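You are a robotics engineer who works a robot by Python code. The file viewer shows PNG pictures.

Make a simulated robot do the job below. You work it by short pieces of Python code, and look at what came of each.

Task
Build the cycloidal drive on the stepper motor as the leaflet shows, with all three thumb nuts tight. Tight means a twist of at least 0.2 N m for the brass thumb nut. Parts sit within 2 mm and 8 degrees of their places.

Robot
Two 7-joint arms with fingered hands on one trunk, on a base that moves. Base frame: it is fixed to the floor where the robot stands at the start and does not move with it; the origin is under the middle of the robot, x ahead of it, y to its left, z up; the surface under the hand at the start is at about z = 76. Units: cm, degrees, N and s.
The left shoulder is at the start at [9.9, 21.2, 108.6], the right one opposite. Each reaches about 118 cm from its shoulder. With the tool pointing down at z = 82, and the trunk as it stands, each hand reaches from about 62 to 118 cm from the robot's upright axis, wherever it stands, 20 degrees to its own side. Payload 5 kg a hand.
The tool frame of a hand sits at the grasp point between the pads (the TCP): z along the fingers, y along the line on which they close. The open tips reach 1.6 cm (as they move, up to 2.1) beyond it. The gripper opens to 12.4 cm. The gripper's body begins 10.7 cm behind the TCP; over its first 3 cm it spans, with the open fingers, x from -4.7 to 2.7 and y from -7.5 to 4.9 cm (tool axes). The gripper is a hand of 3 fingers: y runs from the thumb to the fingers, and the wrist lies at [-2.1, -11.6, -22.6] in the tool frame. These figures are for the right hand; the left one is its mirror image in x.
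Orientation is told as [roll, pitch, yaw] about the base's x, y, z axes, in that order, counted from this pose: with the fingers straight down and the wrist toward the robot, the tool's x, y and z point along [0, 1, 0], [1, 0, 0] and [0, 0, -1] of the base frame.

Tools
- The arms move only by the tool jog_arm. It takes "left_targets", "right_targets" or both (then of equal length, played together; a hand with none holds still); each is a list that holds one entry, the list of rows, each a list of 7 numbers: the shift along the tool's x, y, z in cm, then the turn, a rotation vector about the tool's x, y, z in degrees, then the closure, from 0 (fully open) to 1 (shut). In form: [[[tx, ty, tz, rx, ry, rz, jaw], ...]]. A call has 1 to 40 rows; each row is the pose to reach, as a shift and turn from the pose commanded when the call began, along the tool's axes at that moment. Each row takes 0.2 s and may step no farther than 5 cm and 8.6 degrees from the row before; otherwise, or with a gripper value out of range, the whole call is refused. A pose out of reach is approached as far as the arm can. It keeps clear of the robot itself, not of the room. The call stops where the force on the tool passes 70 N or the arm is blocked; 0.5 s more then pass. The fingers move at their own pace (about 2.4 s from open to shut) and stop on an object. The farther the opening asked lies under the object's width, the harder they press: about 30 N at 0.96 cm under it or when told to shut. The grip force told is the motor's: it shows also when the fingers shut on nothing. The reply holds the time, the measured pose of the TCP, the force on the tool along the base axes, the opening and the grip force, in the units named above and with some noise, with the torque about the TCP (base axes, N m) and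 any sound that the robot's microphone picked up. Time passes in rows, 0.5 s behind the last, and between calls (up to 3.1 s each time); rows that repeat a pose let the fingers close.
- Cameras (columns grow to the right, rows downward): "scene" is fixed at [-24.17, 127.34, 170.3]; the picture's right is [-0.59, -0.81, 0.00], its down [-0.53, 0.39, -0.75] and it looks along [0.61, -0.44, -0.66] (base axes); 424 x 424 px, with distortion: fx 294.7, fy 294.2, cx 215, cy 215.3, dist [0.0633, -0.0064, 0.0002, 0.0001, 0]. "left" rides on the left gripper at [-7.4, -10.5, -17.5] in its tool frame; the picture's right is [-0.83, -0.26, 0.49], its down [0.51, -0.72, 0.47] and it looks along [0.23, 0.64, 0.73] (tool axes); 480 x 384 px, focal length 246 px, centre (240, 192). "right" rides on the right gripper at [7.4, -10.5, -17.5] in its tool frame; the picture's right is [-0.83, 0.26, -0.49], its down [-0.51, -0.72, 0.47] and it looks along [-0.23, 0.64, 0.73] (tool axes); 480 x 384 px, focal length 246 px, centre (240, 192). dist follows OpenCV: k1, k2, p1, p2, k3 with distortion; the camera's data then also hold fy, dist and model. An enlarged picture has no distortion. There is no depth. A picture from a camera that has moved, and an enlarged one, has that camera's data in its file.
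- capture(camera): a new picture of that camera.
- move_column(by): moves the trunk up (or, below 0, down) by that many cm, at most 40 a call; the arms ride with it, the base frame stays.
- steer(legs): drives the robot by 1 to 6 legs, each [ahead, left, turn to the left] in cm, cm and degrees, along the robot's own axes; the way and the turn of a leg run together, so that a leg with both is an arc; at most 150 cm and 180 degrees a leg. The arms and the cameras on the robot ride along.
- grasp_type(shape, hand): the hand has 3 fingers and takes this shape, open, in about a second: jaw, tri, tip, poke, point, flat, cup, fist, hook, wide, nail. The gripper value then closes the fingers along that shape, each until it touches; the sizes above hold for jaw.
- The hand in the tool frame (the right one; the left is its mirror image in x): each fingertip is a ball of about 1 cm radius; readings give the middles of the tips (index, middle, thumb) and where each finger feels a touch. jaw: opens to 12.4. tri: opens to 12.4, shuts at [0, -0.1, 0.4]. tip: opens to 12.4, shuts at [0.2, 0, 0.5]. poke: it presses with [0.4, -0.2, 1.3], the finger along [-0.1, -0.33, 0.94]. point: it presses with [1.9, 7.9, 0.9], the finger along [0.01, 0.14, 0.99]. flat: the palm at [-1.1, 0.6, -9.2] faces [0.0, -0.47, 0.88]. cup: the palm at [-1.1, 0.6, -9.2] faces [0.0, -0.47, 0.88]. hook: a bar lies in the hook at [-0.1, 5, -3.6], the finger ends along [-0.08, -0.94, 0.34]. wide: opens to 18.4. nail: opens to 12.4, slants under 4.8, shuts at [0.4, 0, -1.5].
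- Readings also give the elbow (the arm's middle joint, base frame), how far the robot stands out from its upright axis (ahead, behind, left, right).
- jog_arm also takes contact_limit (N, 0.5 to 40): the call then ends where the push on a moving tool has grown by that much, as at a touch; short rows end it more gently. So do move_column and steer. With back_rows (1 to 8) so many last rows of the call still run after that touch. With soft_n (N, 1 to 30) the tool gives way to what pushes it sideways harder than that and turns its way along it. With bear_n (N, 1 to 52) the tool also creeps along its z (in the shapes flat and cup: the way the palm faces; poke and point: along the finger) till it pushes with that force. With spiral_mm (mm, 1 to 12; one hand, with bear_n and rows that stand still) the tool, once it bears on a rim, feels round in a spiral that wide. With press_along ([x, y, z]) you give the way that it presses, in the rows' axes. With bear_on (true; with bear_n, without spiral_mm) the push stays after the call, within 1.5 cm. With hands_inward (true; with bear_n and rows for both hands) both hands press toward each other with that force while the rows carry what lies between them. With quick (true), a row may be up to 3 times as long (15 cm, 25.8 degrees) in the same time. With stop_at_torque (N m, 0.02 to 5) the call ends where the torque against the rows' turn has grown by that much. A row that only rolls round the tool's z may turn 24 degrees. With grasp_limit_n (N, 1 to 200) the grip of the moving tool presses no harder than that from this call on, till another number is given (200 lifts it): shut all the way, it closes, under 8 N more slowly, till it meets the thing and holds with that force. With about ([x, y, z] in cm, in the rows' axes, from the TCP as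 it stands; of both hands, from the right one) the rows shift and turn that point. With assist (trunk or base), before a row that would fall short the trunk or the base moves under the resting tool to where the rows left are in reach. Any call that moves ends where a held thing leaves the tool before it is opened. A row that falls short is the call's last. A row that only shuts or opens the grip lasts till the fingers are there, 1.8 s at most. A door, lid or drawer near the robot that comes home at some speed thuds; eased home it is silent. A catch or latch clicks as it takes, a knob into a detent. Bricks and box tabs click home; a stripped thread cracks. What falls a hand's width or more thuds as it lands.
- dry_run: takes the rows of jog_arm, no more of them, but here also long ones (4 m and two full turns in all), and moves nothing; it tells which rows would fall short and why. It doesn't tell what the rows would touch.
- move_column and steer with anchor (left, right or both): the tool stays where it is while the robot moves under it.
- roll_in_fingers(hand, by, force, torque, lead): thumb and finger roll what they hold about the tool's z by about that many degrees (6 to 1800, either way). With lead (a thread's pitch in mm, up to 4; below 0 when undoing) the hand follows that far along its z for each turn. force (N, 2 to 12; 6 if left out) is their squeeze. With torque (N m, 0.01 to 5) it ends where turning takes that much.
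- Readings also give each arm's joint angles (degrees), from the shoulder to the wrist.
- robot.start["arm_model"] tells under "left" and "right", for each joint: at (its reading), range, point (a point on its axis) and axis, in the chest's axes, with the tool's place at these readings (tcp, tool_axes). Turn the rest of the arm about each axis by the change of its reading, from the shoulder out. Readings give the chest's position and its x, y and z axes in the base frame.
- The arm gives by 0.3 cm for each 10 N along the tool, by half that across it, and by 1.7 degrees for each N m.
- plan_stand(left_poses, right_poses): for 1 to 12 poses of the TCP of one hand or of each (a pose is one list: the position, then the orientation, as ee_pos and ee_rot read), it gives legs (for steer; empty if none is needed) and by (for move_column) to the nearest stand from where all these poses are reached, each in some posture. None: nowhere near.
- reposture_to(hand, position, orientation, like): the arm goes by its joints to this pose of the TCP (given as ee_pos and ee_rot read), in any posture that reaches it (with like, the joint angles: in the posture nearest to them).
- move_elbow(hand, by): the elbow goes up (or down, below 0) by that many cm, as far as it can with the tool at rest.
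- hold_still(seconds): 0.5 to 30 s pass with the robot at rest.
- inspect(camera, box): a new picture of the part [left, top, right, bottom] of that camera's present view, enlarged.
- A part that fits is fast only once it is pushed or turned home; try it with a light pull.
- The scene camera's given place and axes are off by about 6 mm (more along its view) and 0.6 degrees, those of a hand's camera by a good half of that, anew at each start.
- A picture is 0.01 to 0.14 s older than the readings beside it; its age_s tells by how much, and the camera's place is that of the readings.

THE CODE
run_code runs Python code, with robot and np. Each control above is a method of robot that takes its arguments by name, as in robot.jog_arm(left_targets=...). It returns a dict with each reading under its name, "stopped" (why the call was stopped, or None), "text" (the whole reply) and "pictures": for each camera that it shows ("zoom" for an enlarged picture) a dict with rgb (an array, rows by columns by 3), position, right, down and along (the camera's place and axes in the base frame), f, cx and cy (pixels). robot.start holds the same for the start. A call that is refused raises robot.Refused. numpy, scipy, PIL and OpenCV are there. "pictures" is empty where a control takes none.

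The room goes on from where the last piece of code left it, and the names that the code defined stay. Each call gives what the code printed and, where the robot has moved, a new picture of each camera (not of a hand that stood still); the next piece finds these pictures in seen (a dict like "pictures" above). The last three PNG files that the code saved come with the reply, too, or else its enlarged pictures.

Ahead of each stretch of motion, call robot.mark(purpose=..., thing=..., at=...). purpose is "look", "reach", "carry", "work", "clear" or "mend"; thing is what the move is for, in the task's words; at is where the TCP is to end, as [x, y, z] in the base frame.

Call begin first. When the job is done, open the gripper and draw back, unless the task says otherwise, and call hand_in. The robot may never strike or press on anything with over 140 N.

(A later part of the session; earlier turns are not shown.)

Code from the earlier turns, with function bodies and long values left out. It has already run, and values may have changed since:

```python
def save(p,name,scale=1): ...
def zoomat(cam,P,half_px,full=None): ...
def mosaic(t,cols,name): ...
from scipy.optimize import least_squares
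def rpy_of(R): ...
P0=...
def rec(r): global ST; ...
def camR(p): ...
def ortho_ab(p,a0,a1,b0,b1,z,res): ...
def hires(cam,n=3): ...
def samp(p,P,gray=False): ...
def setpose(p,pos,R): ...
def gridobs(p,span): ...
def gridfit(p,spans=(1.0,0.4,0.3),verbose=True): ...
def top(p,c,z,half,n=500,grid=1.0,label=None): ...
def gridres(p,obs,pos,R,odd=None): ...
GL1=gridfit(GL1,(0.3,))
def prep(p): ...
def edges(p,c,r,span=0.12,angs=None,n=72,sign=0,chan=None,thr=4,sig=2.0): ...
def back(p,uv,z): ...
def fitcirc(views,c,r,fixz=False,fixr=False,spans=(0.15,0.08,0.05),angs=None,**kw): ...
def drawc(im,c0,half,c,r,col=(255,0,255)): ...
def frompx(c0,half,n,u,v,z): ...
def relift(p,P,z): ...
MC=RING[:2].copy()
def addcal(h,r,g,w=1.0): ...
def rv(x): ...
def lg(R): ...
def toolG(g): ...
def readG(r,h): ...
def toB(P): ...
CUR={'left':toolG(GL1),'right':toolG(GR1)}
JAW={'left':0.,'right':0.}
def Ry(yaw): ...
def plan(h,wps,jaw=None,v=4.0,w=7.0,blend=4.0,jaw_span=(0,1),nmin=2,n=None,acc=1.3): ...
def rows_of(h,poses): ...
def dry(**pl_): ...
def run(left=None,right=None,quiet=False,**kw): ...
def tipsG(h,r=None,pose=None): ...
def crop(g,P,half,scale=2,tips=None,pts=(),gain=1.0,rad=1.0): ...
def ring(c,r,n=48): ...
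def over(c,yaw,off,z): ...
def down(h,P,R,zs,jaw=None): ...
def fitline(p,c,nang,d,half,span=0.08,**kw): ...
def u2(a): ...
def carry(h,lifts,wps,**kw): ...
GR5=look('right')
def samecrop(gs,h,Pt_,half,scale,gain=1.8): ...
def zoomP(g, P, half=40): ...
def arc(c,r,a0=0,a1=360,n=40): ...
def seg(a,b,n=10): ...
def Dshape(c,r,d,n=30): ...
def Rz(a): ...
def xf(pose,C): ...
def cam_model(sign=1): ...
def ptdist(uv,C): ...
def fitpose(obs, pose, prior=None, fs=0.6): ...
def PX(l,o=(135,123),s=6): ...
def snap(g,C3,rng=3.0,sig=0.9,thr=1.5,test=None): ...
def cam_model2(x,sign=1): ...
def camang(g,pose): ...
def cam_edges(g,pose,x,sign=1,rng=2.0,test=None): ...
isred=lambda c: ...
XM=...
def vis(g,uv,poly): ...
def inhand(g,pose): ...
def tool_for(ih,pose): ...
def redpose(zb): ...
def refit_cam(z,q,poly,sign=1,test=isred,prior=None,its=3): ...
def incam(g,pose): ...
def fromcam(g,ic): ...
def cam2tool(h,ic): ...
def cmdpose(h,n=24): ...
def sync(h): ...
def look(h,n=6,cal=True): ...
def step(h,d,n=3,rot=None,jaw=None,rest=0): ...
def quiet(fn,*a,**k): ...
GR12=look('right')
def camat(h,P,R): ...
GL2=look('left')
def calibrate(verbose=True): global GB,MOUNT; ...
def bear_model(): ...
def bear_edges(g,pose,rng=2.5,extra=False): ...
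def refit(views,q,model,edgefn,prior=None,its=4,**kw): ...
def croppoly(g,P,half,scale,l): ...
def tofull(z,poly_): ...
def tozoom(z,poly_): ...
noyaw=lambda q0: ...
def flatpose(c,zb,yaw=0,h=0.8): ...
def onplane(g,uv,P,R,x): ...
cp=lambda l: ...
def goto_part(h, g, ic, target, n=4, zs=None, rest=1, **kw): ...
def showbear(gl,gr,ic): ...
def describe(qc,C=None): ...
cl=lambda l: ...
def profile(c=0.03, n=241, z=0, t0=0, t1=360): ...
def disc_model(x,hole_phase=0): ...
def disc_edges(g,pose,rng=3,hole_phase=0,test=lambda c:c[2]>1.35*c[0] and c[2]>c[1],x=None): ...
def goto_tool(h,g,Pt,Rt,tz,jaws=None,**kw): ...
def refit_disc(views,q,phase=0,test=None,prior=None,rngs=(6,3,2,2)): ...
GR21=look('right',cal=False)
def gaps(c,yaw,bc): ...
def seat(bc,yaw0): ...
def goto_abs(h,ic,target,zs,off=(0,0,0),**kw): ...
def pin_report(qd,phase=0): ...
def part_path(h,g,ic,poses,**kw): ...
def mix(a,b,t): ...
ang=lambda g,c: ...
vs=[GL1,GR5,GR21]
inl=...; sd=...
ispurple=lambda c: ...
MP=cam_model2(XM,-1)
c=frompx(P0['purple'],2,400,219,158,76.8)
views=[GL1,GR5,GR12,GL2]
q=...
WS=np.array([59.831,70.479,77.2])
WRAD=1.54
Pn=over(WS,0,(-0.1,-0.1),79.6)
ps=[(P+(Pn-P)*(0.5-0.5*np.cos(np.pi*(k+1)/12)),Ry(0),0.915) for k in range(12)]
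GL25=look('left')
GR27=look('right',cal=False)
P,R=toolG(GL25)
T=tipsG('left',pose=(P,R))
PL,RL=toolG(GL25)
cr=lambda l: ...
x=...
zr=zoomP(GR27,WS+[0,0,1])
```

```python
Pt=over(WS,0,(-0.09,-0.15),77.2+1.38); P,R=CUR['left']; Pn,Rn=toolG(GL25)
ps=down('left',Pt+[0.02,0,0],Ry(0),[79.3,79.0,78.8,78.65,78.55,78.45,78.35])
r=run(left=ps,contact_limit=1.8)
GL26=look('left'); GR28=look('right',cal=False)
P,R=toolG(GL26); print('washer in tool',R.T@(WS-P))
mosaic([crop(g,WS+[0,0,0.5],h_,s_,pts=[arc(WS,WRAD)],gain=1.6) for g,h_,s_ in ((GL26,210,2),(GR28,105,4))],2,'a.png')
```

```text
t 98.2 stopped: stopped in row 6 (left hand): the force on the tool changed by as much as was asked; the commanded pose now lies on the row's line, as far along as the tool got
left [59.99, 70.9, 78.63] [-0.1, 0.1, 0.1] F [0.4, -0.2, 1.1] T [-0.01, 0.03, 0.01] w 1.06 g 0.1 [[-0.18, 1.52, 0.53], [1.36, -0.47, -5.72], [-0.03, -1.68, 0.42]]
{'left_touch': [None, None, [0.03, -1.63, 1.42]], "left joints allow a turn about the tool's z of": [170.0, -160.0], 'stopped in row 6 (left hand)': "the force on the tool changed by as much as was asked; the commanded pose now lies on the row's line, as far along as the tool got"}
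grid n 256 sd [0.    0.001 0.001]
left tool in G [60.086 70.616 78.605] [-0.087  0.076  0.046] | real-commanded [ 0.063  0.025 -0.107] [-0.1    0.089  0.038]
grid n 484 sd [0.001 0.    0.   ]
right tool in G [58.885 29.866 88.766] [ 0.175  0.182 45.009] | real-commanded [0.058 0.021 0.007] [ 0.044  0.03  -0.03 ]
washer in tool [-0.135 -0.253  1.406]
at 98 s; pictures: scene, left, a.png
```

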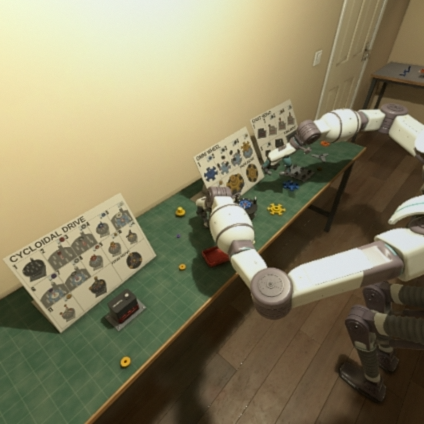

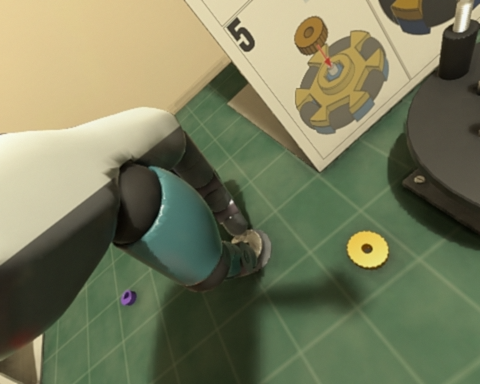

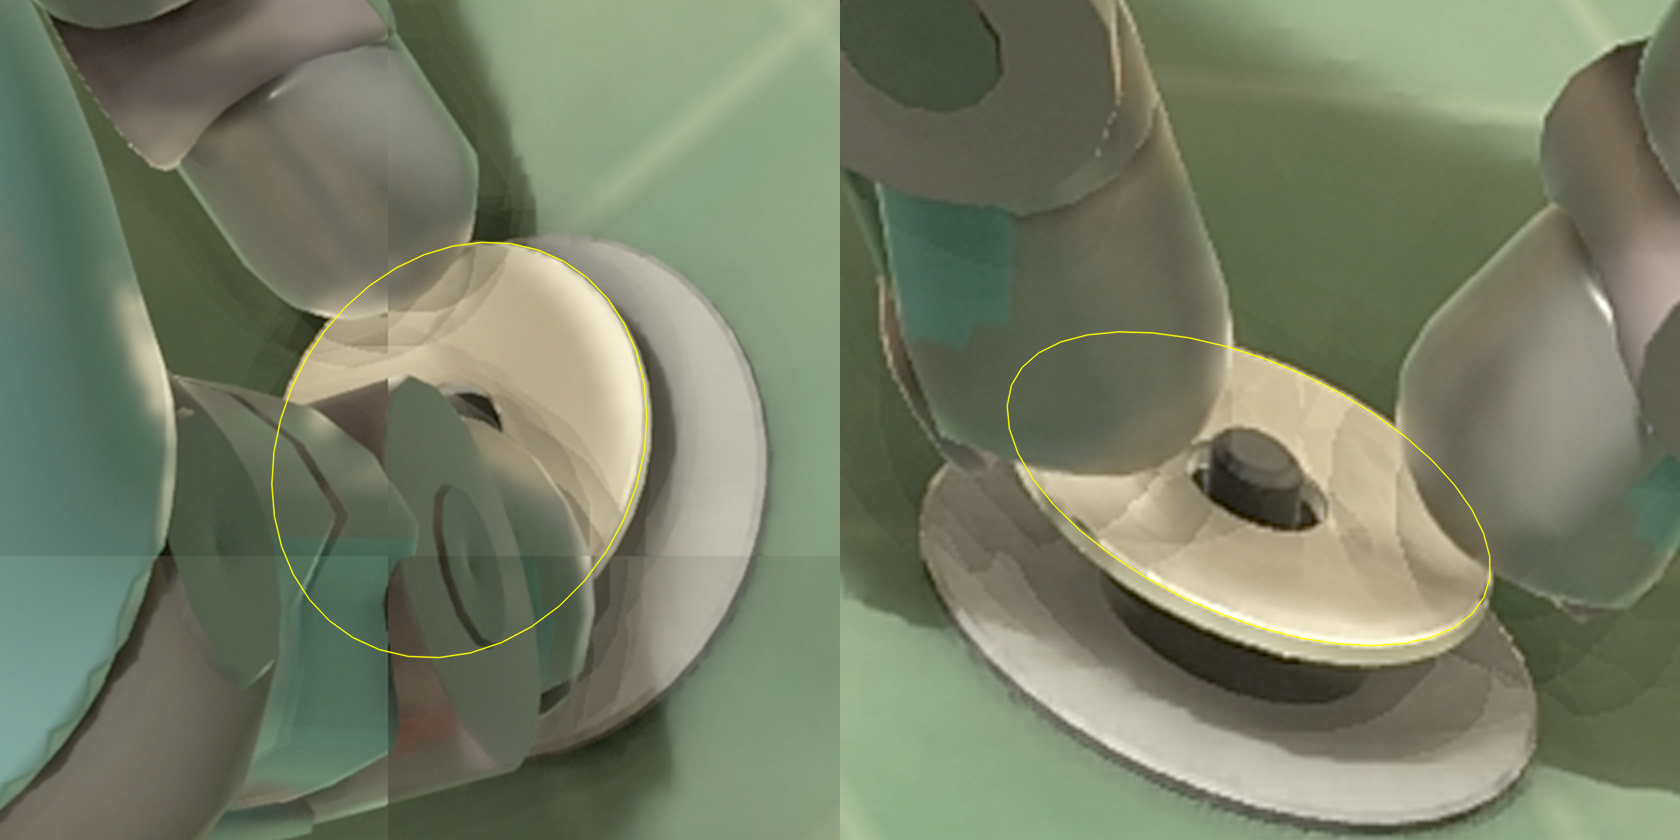

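```python
P,R=CUR['left']
r=run(left=[(P,R,1.0)],bear_n=2,grasp_limit_n=4)
GL27=look('left'); GR29=look('right',cal=False)
P,R=toolG(GL27); print('washer in tool',R.T@(WS-P))
mosaic([crop(g,WS+[0,0,0.5],h_,s_,pts=[arc(WS,WRAD)],gain=1.6) for g,h_,s_ in ((GL27,210,2),(GR29,105,4))],2,'a.png')
```

```text
t 99.1 stopped: None
left [60.0, 70.9, 78.62] [-0.1, 0.0, 0.1] F [0.1, -0.1, 1.2] T [-0.01, -0.02, -0.02] w 0.44 g 3.7 [[-0.29, 1.15, 0.47], [1.3, -0.42, -5.96], [0.06, -1.39, 0.37]]
{'left_touch': [[-0.08, 1.32, 1.52], None, [0.07, -1.71, 1.64]], "left joints allow a turn about the tool's z of": [170.0, -160.0]}
grid n 263 sd [0.    0.001 0.001]
left tool in G [60.105 70.614 78.604] [-0.093  0.01   0.047] | real-commanded [0.057 0.01  0.076] [-0.131 -0.001  0.044]
grid n 489 sd [0.001 0.    0.   ]
right tool in G [58.891 29.862 88.762] [ 0.174  0.179 45.006] | real-commanded [0.067 0.017 0.01 ] [-0.02   0.013 -0.028]
washer in tool [-0.132 -0.274  1.404]
at 99 s; pictures: scene, left, a.png
```

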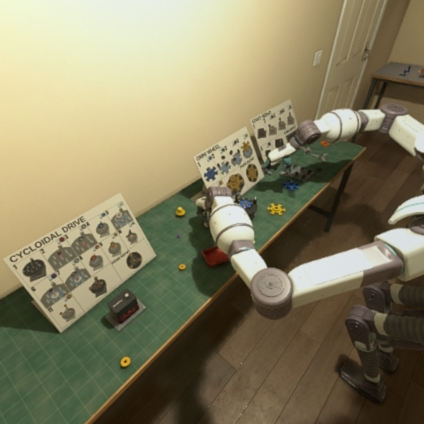

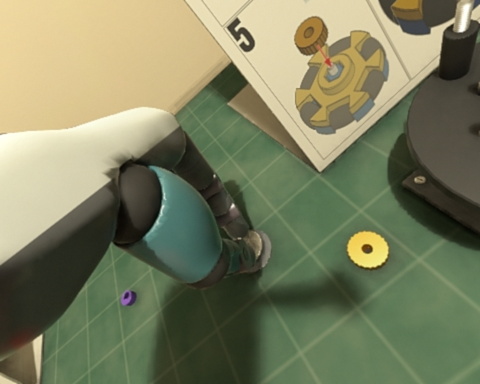

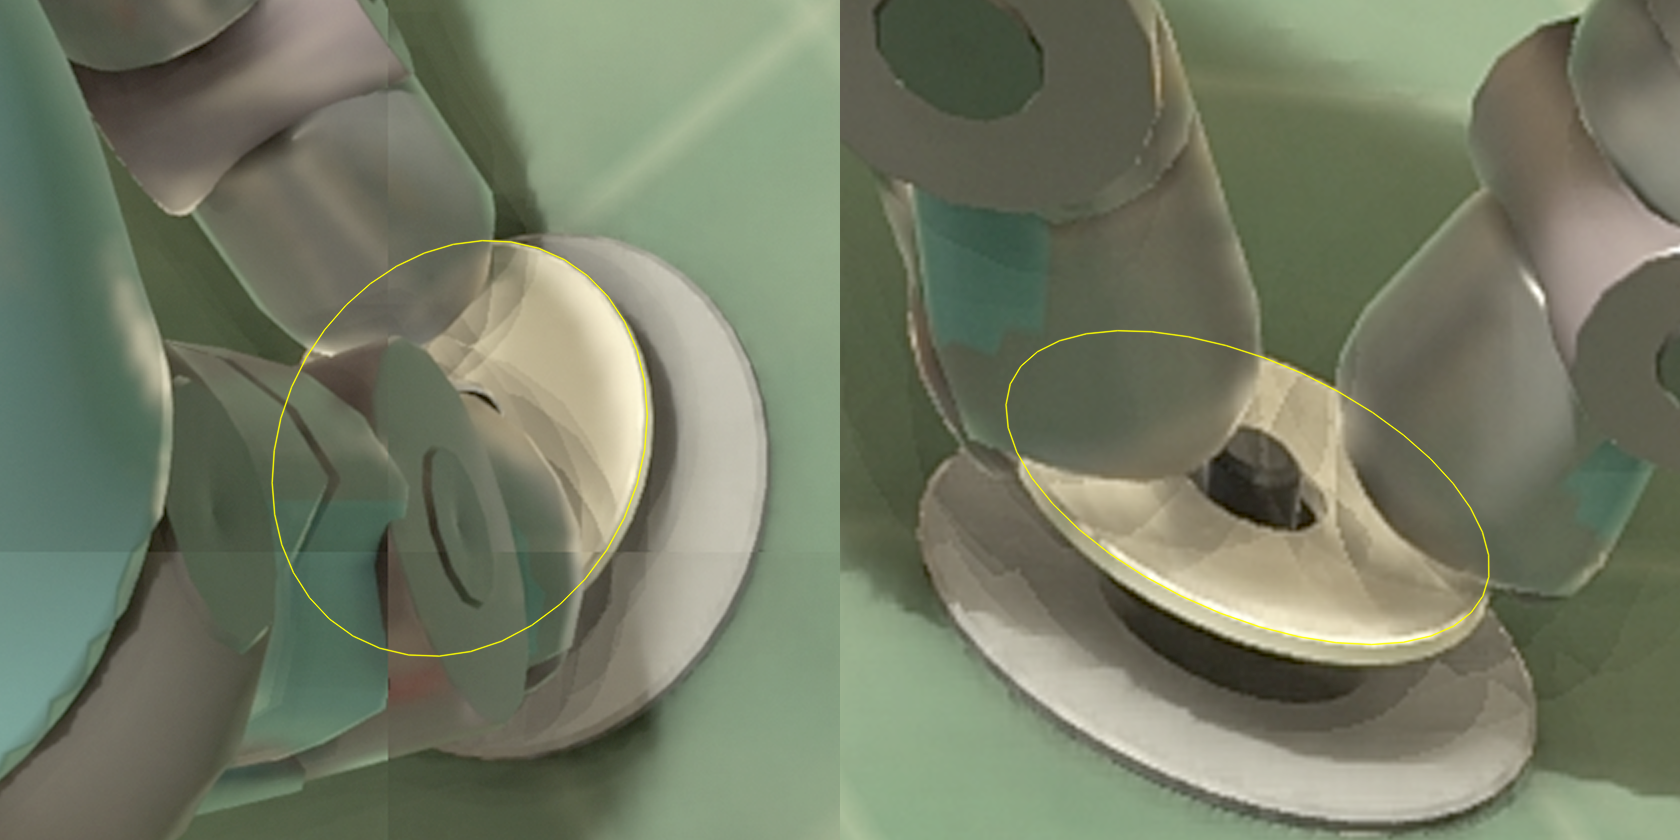

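```python
ICW=incam(GL27,(WS,np.eye(3))); P,R=CUR['left']
robot.mark(purpose='carry',thing='washer',at=toB([*MC,84.95]))
r=run(left=down('left',P,R,P[2]+np.array([0.25,0.7,1.3,1.9])))
GL28=look('left'); GR30=look('right',cal=False)
qw=fromcam(GL28,ICW)
WM=[arc([0,0,-0.025],WRAD,n=90),arc([0,0,-0.175],WRAD,n=90),arc([0,0,-0.025],0.425,n=40)]
mosaic([crop(g,qw[0]+[0,0,0.3],h_,s_,pts=[xf(qw,c) for c in WM],gain=1.6) for g,h_,s_ in ((GL28,210,2),(GR30,105,4))],2,'a.png')
```

```text
t 100.3 stopped: None
left [59.94, 70.69, 80.46] [-0.1, 0.1, 0.1] F [0.0, 0.0, -0.3] T [-0.01, 0.01, -0.04] w 0.33 g 4.2 [[-0.3, 1.17, 0.57], [1.35, -0.4, -6.71], [0.03, -1.34, 0.51]]
{'left_touch': [[-0.09, 1.34, 1.56], None, [0.01, -1.73, 1.61]], "left joints allow a turn about the tool's z of": [170.0, -160.0]}
grid n 284 sd [0.001 0.001 0.001]
left tool in G [60.052 70.459 80.509] [-0.098  0.055  0.036] | real-commanded [-0.022 -0.138  0.069] [-0.14   0.022  0.026]
grid n 501 sd [0.001 0.    0.   ]
right tool in G [58.902 29.866 88.763] [ 0.172  0.184 45.007] | real-commanded [0.062 0.015 0.014] [ 0.018  0.026 -0.037]
at 100 s; pictures: scene, left, a.png
```

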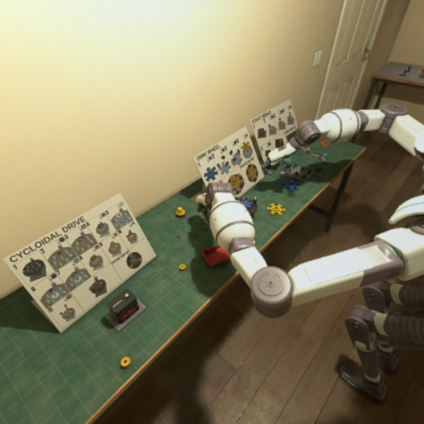

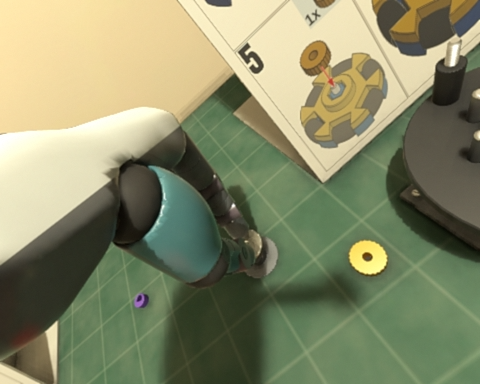

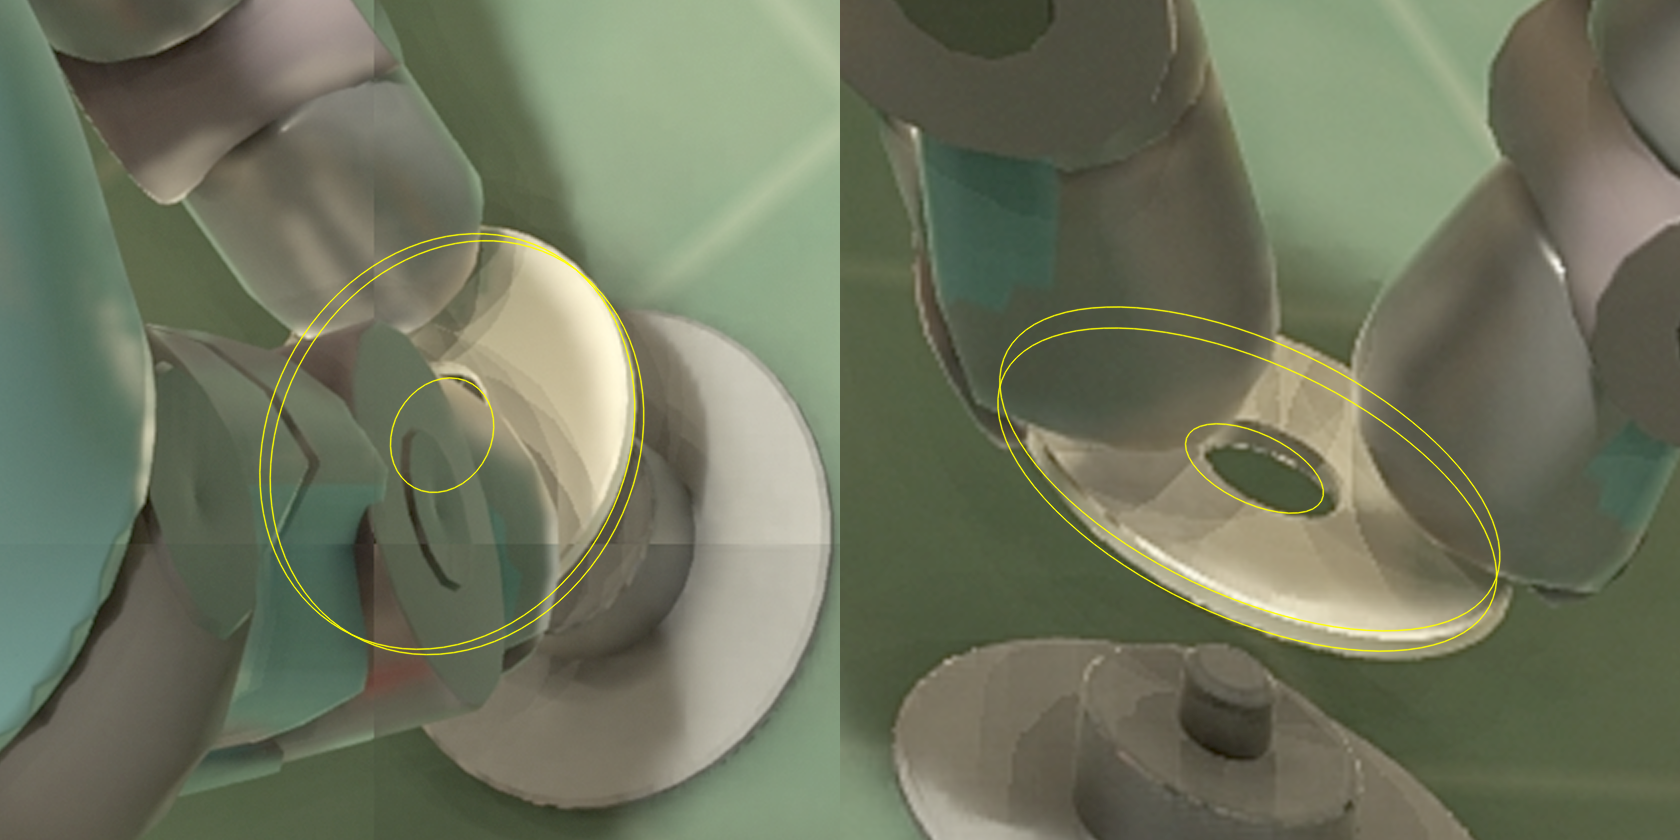

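```python
iswhite=lambda c:c[0]>c[1]*1.0 and c[0]>95
def wash_edges(g,pose,rng=2.5):
    a=camang(g,pose); out=[]
    L=[(0,arc([0,0,-0.025],WRAD,a+105,a+255,40)),(1,arc([0,0,-0.175],WRAD,a-80,a+80,50)),(2,arc([0,0,-0.025],0.425,a-70,a+70,16))]
    for k,C in L:
        uv=snap(g,xf(pose,C),rng,thr=3,test=iswhite)
        if len(uv): out.append((k,uv))
    return out
qw=(qw[0]+[0.1,0,0],qw[1]); noyaw0=lambda q:np.array([q[1][1,0]*20])
for rng_ in (4,2.5,2): qw=refit([(GL28,None),(GR30,None)],qw,WM,wash_edges,noyaw0,its=2,rng=rng_)
ICW=incam(GL28,qw); print(cam2tool('left',ICW)[0])
Pt,Rt=tool_for(cam2tool('left',ICW),flatpose(MC,84.95,-10,0.2)); print(Pt,rpy_of(Rt))
P,R=CUR['left']
ps=plan('left',[(P+[0,-1,9.6],R),([Pt[0],Pt[1],90.0],Rt),(Pt,Rt)],blend=[4,2.2],v=3.4,acc=1.0); ps+=[ps[-1]]
print(np.array([p for p,_,_ in ps]))
r=run(left=ps)
GL29=look('left'); GR31=look('right',cal=False)
qw=fromcam(GL29,ICW)
mosaic([crop(g,qw[0]+[0,0,0.0],h_,s_,pts=[xf(qw,c) for c in WM],gain=1.6) for g,h_,s_ in ((GL29,210,2),(GR31,140,3))],2,'a.png')
```

```text
106 pts pose [59.894 70.365 79.09 ] rpy [1.4 1.  0.5] axis [ 0.018 -0.025  1.   ] sd px 0.15 +- [0.002 0.001 0.002] [0.1 0.1 0.7]
105 pts pose [59.894 70.364 79.09 ] rpy [1.4 1.  0.3] axis [ 0.017 -0.025  1.   ] sd px 0.14 +- [0.002 0.001 0.002] [0.1 0.1 0.6]
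105 pts pose [59.894 70.364 79.091] rpy [1.4 1.  0.3] axis [ 0.017 -0.025  1.   ] sd px 0.13 +- [0.002 0.001 0.002] [0.1 0.1 0.6]
[-0.092 -0.156  1.419]
[55.494 52.115 86.568] [ -1.512  -0.936 -10.197]
[[60.074 70.526 81.115]
 [60.074 70.355 82.756]
 [60.074 70.083 85.363]
 [59.932 69.215 88.501]
 [59.258 66.483 90.001]
 [58.422 63.291 90.025]
 [57.586 60.098 90.018]
 [56.749 56.906 90.011]
 [55.913 53.715 89.977]
 [55.497 52.128 88.509]
 [55.494 52.115 87.053]
 [55.494 52.115 86.568]
 [55.494 52.115 86.568]]
t 103.2 stopped: None
left [55.52, 52.42, 86.52] [-1.6, -0.8, -10.1] F [0.5, 0.2, -0.1] T [0.02, 0.0, 0.0] w 0.33 g 4.0 [[-0.3, 1.17, 0.57], [1.35, -0.4, -6.71], [-0.02, -1.27, 0.26]]
{'left_touch': [[-0.09, 1.38, 1.61], None, [0.0, -1.7, 1.58]], "left joints allow a turn about the tool's z of": [200.0, -140.0]}
grid n 484 sd [0.001 0.    0.001]
left tool in G [55.562 52.123 86.555] [ -1.546  -0.778 -10.256] | real-commanded [ 0.081 -0.018  0.018] [-0.006  0.177 -0.063]
grid n 411 sd [0.001 0.    0.001]
right tool in G [58.898 29.873 88.768] [ 0.174  0.18  45.007] | real-commanded [0.064 0.023 0.017] [ 0.04   0.02  -0.035]
at 103 s; pictures: scene, left, a.png
```

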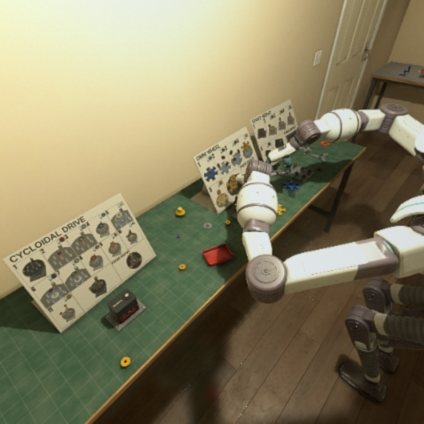

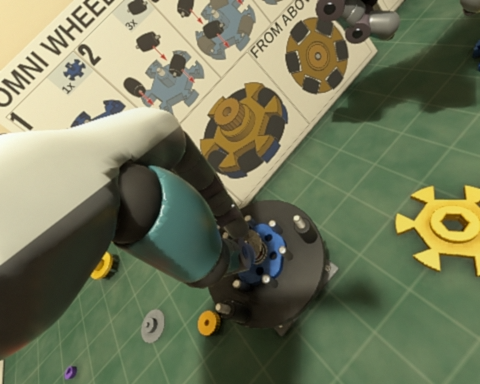

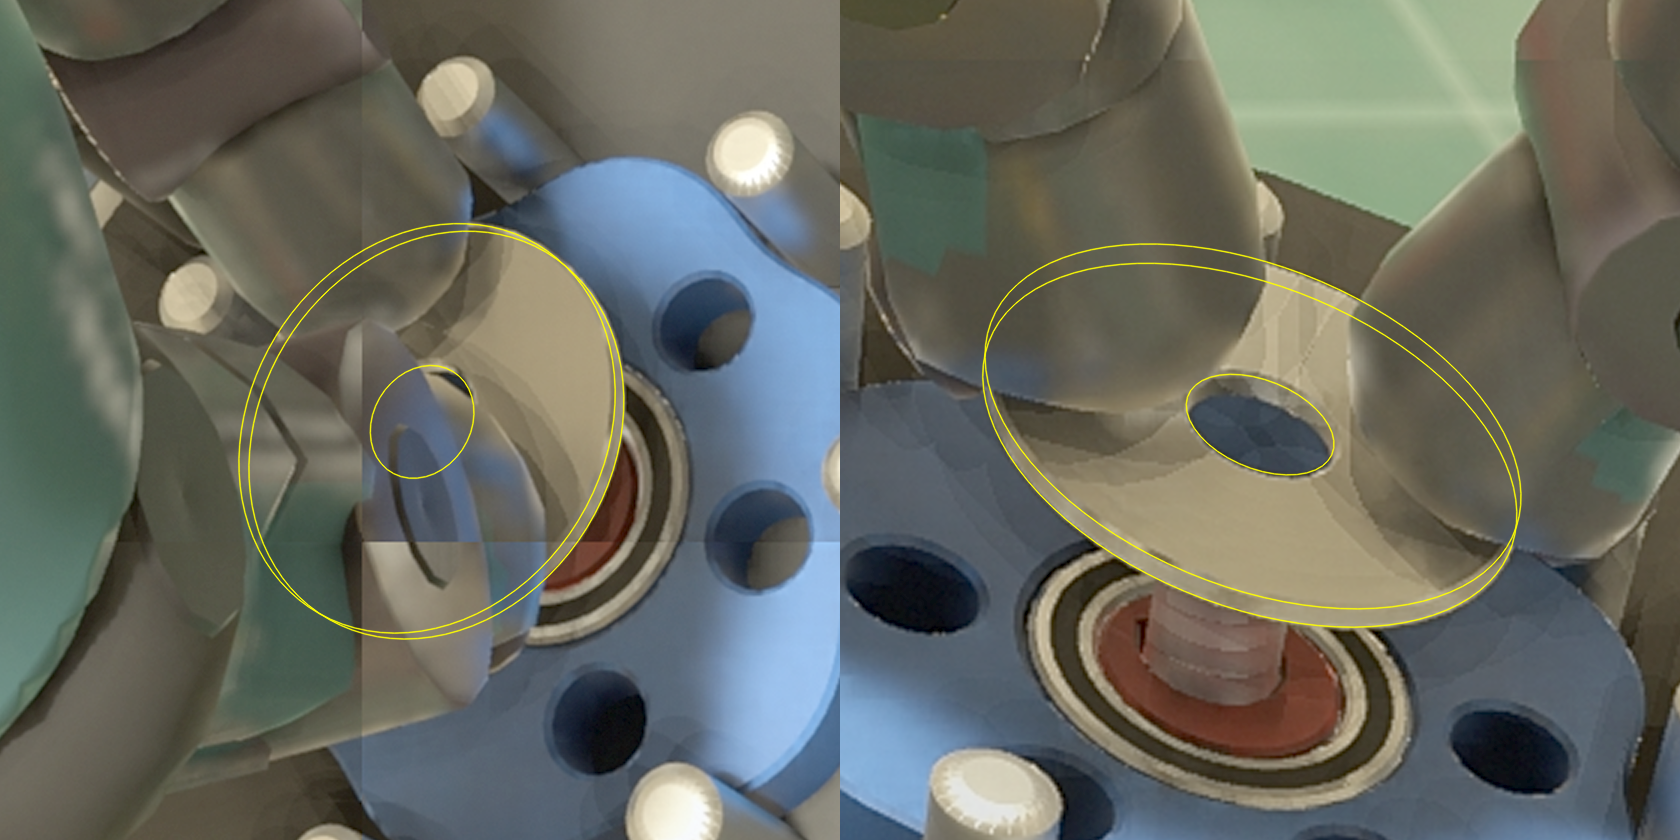

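```python
WT=MC+0.012*u2(283)[:2]
r=goto_abs('left',ICW,flatpose(WT,84.36,-10,0.2),[0.15,0.4,0.65,0.85,1,1],off=(0.03,0,0.06),contact_limit=2)
def wash_state(gl,gr):
    global ICW
    qw=fromcam(gl,ICW)
    for rng_ in (3,2): qw=refit([(gl,None),(gr,None)],qw,WM,wash_edges,lambda q:np.array([lg(q[1]@qw[1].T)[2]*20]),its=2,rng=rng_)
    ICW=incam(gl,qw); print('washer bottom',xf(qw,np.array([0,0,-0.2])),WT)
    mosaic([crop(g,qw[0],h_,s_,pts=[xf(qw,c) for c in WM],gain=1.6) for g,h_,s_ in ((gl,210,2),(gr,140,3))],2,'a.png'); return qw
GL30=look('left'); GR32=look('right',cal=False); qw=wash_state(GL30,GR32)
```

```text
shift [-0.01  -0.035 -0.62 ] turn [-0.003  0.015 -0.004]
t 104.6 stopped: None
left [55.38, 52.5, 86.05] [-1.6, -0.8, -10.1] F [-0.5, -0.1, 0.3] T [0.0, 0.06, 0.01] w 0.33 g 3.6 [[-0.3, 1.17, 0.57], [1.35, -0.4, -6.71], [-0.02, -1.27, 0.26]]
{'left_touch': [[-0.14, 1.42, 1.63], None, [0.01, -1.68, 1.54]], "left joints allow a turn about the tool's z of": [200.0, -140.0]}
grid n 478 sd [0.001 0.    0.001]
left tool in G [55.486 52.171 85.899] [ -1.553  -0.776 -10.24 ] | real-commanded [ 0.014  0.068 -0.017] [-0.009  0.163 -0.036]
grid n 403 sd [0.001 0.    0.001]
right tool in G [58.891 29.882 88.766] [ 0.171  0.187 45.005] | real-commanded [0.059 0.028 0.019] [ 0.016  0.009 -0.025]
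88 pts pose [55.335 52.05  84.468] rpy [ -0.2   0.2 -10.1] axis [0.003 0.003 1.   ] sd px 0.12 +- [0.002 0.001 0.002] [0.1 0.1 0.6]
87 pts pose [55.335 52.05  84.468] rpy [ -0.2   0.2 -10.1] axis [0.003 0.003 1.   ] sd px 0.14 +- [0.002 0.001 0.002] [0.1 0.1 0.6]
washer bottom [55.334 52.049 84.268] [55.342 51.999]
at 105 s; pictures: scene, left, a.png
```

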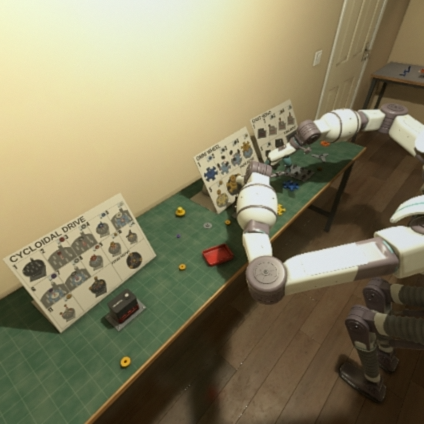

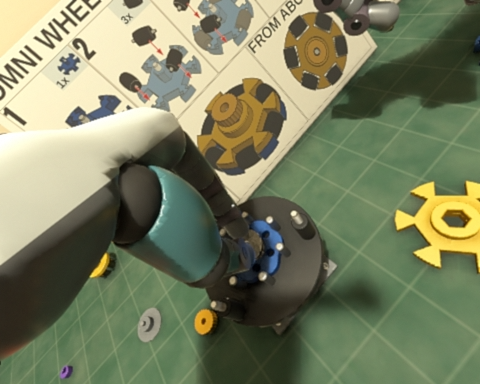

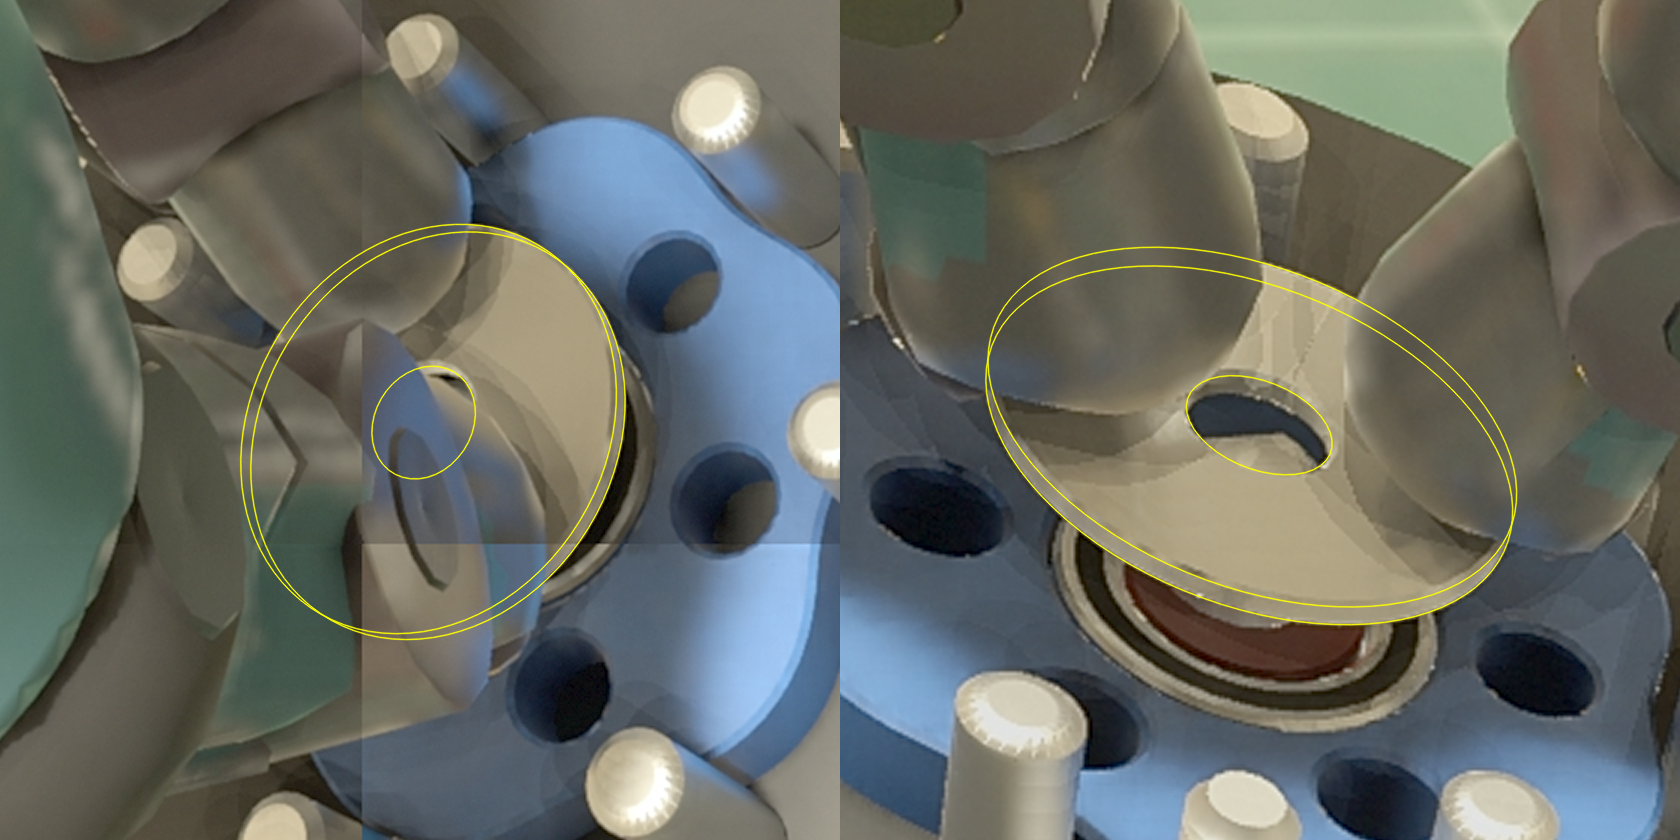

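```python
r=goto_part('left',GL30,ICW,flatpose(WT+[0,0.012],83.5,-10.1,0.2),n=7,zs=[0.03,0.1,0.22,0.4,0.6,0.8,1],rest=0,contact_limit=3)
GL31=look('left'); GR33=look('right',cal=False); qw=wash_state(GL31,GR33)
```

```text
shift [ 0.003 -0.043 -0.767] turn [ 0.16  -0.193 -0.007]
t 106.2 stopped: None
left [55.46, 52.36, 85.22] [-1.4, -0.8, -10.3] F [0.1, 0.5, 0.1] T [0.0, 0.03, -0.02] w 0.3 g 4.6 [[-0.3, 1.17, 0.57], [1.35, -0.4, -6.71], [0.15, -1.31, 0.28]]
{'left_touch': [[-0.11, 1.42, 1.63], None, [0.12, -1.49, 1.46]], "left joints allow a turn about the tool's z of": [200.0, -140.0]}
grid n 466 sd [0.001 0.    0.001]
left tool in G [55.488 52.079 85.192] [ -1.537  -0.756 -10.249] | real-commanded [-0.002  0.037  0.039] [-0.125  0.373 -0.042]
grid n 398 sd [0.001 0.    0.001]
right tool in G [58.894 29.886 88.759] [ 0.175  0.19  45.003] | real-commanded [0.061 0.026 0.003] [-0.002  0.013 -0.007]
73 pts pose [55.336 51.97  83.773] rpy [ 2.9  0.6 -9.8] axis [ 0.001 -0.052  0.999] sd px 0.25 +- [0.002 0.002 0.003] [0.1 0.1 0.7]
75 pts pose [55.334 51.969 83.774] rpy [  2.9   0.6 -10. ] axis [ 0.002 -0.052  0.999] sd px 0.25 +- [0.002 0.002 0.003] [0.1 0.1 0.7]
washer bottom [55.334 51.979 83.575] [55.342 51.999]
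at 106 s; pictures: scene, left, a.png
```

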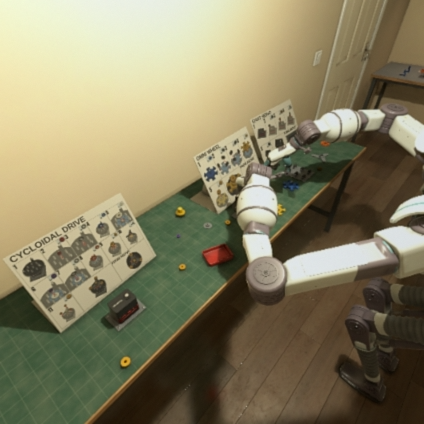

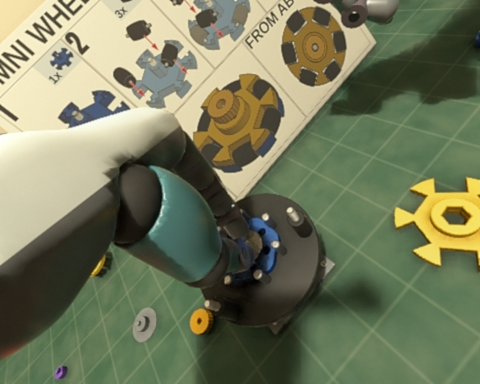

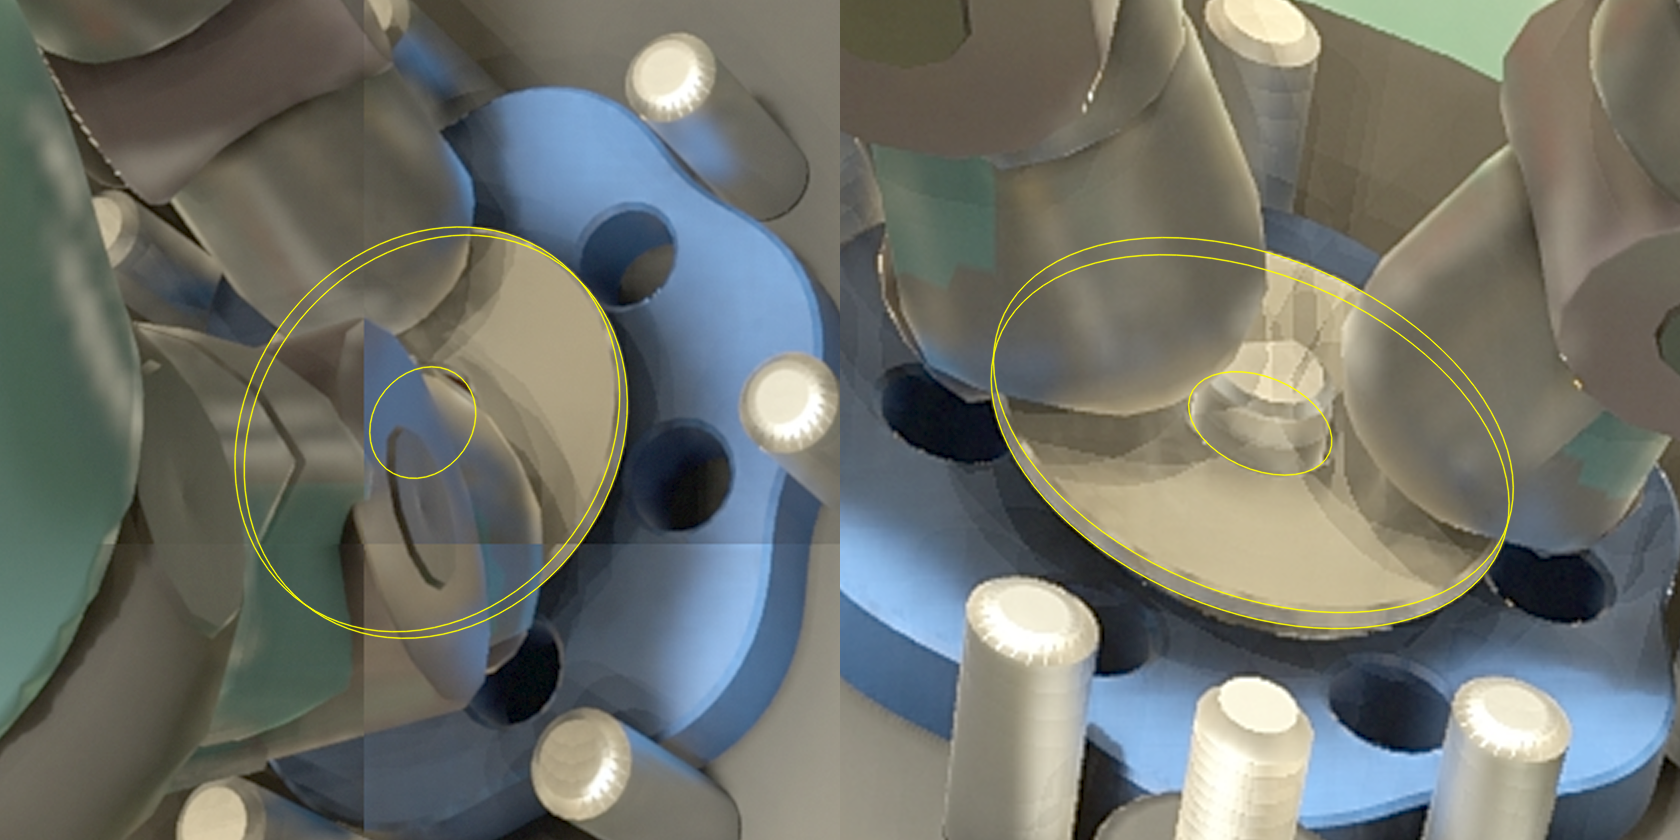

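```python
import inspect as _insp
gl=look('left'); gr=look('right'); qw=wash_state(gl,gr)
print(ST['text'])
```

```text
grid n 465 sd [0.001 0.    0.001]
left tool in G [55.495 52.082 85.193] [ -1.533  -0.755 -10.258] | real-commanded [0.002 0.035 0.032] [-0.14   0.366 -0.046]
grid n 398 sd [0.001 0.001 0.001]
right tool in G [58.889 29.889 88.755] [ 0.182  0.196 44.998] | real-commanded [0.051 0.025 0.01 ] [ 0.028  0.084 -0.02 ]
41 pts pose [55.335 51.971 83.768] rpy [  3.    0.3 -10.1] axis [-0.004 -0.053  0.999] sd px 0.28 +- [0.003 0.002 0.004] [0.1 0.3 0.8]
40 pts pose [55.334 51.97  83.77 ] rpy [  3.    0.3 -10.1] axis [-0.004 -0.052  0.999] sd px 0.28 +- [0.003 0.002 0.004] [0.1 0.3 0.8]
washer bottom [55.334 51.981 83.57 ] [55.342 51.999]
time: 106.2
left_ee_pos: [55.46, 52.36, 85.22]
left_ee_rot: [-1.4, -0.8, -10.3]
left_contact_force: [0.1, 0.5, 0.1]
left_ft_torque: [0.0, 0.03, -0.02]
left_width: 0.3
left_gripper_force: 4.6
left_shape: tip
left_fingertips: [[-0.3, 1.17, 0.57], [1.35, -0.4, -6.71], [0.15, -1.31, 0.28]]
left_touch: [[-0.11, 1.42, 1.63], -, [0.12, -1.49, 1.46]]
left_joint angles: [104.2, 52.7, -63.5, 111.3, 61.6, -70.0, 33.9]
left_elbow: [9.88, 83.38, 98.6]
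right_ee_pos: [58.81, 30.15, 88.7]
right_ee_rot: [0.3, 0.3, 45.1]
right_contact_force: [-0.3, -0.3, -0.1]
right_ft_torque: [0.03, 0.02, 0.01]
right_width: 3.37
right_gripper_force: 0.0
right_shape: nail
right_fingertips: [[0.32, 2.74, -1.45], [-1.24, -0.32, -5.67], [0.36, -2.72, -1.56]]
right_joint angles: [129.6, 44.5, -91.0, 110.3, 70.9, -60.1, 38.7]
right_elbow: [39.48, -22.14, 110.76]
left joints allow a turn about the tool's z of: [200.0, -140.0]
trunk travel left (down, up): [-27.5, 28.9]
robot x, y, heading: [-16.66, 19.26, 12.0]
stands out: [83.5, 29.7, 66.4, 59.8]
chest position: [-8.66, 20.94, 109.76]
chest axes: [[0.7892, 0.1706, -0.5899], [-0.2113, 0.9774, 0.0], [0.5766, 0.1247, 0.8075]]
at 106 s; pictures: scene, a.png
```

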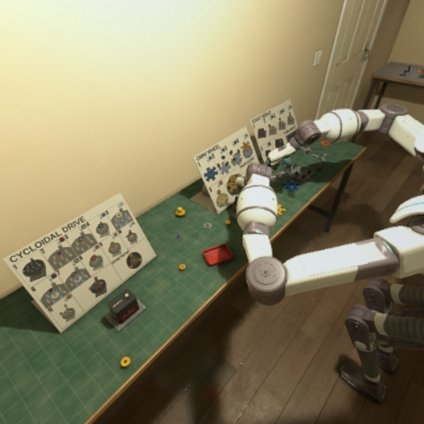

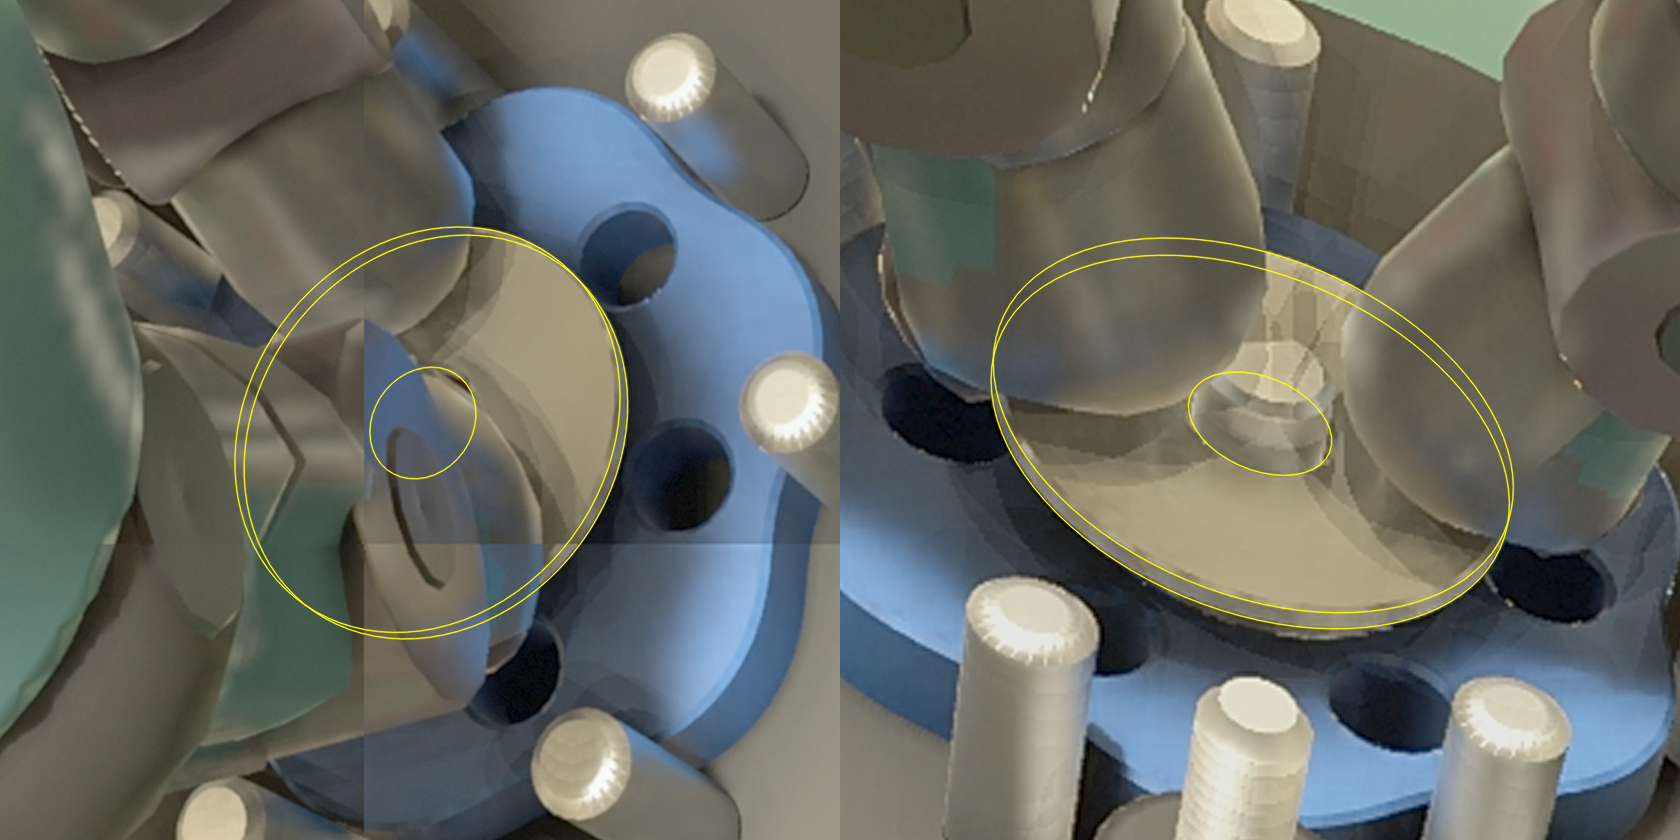

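```python
P,R=CUR['left']
robot.mark(purpose='clear',thing='white washer',at=list(toB(P+[0,0,4.5])))
ps=[(P,R,0.935)]*2+down('left',P,R,P[2]+np.array([0.3,0.9,1.9,3.2,4.2,4.5]),jaw=0.935)
r=run(left=ps)
gl=look('left'); gr=look('right'); GL32,GR34=gl,gr
q=(np.array([MC[0],MC[1],83.4]),np.eye(3))
mosaic([crop(g,q[0],h_,s_,pts=[xf(q,c) for c in WM],gain=1.6) for g,h_,s_ in ((gl,210,2),(gr,140,3))],2,'a.png')
```

```text
t 108.6 stopped: None
left [55.36, 52.45, 89.68] [-1.1, -1.0, -10.2] F [-0.3, -0.5, -0.5] T [-0.01, -0.03, 0.0] w 0.79 g 0.0 [[-0.37, 1.44, 0.59], [1.27, -0.43, -5.6], [0.0, -1.51, 0.26]]
{"left joints allow a turn about the tool's z of": [190.0, -140.0]}
grid n 538 sd [0.001 0.    0.001]
left tool in G [55.482 52.131 89.673] [ -1.104  -1.009 -10.251] | real-commanded [-0.009  0.011 -0.025] [ 0.272  0.073 -0.044]
grid n 442 sd [0.001 0.    0.   ]
right tool in G [58.892 29.881 88.746] [ 0.191  0.204 44.997] | real-commanded [ 0.062  0.021 -0.005] [ 0.004  0.066 -0.035]
at 109 s; pictures: scene, left, a.png
```

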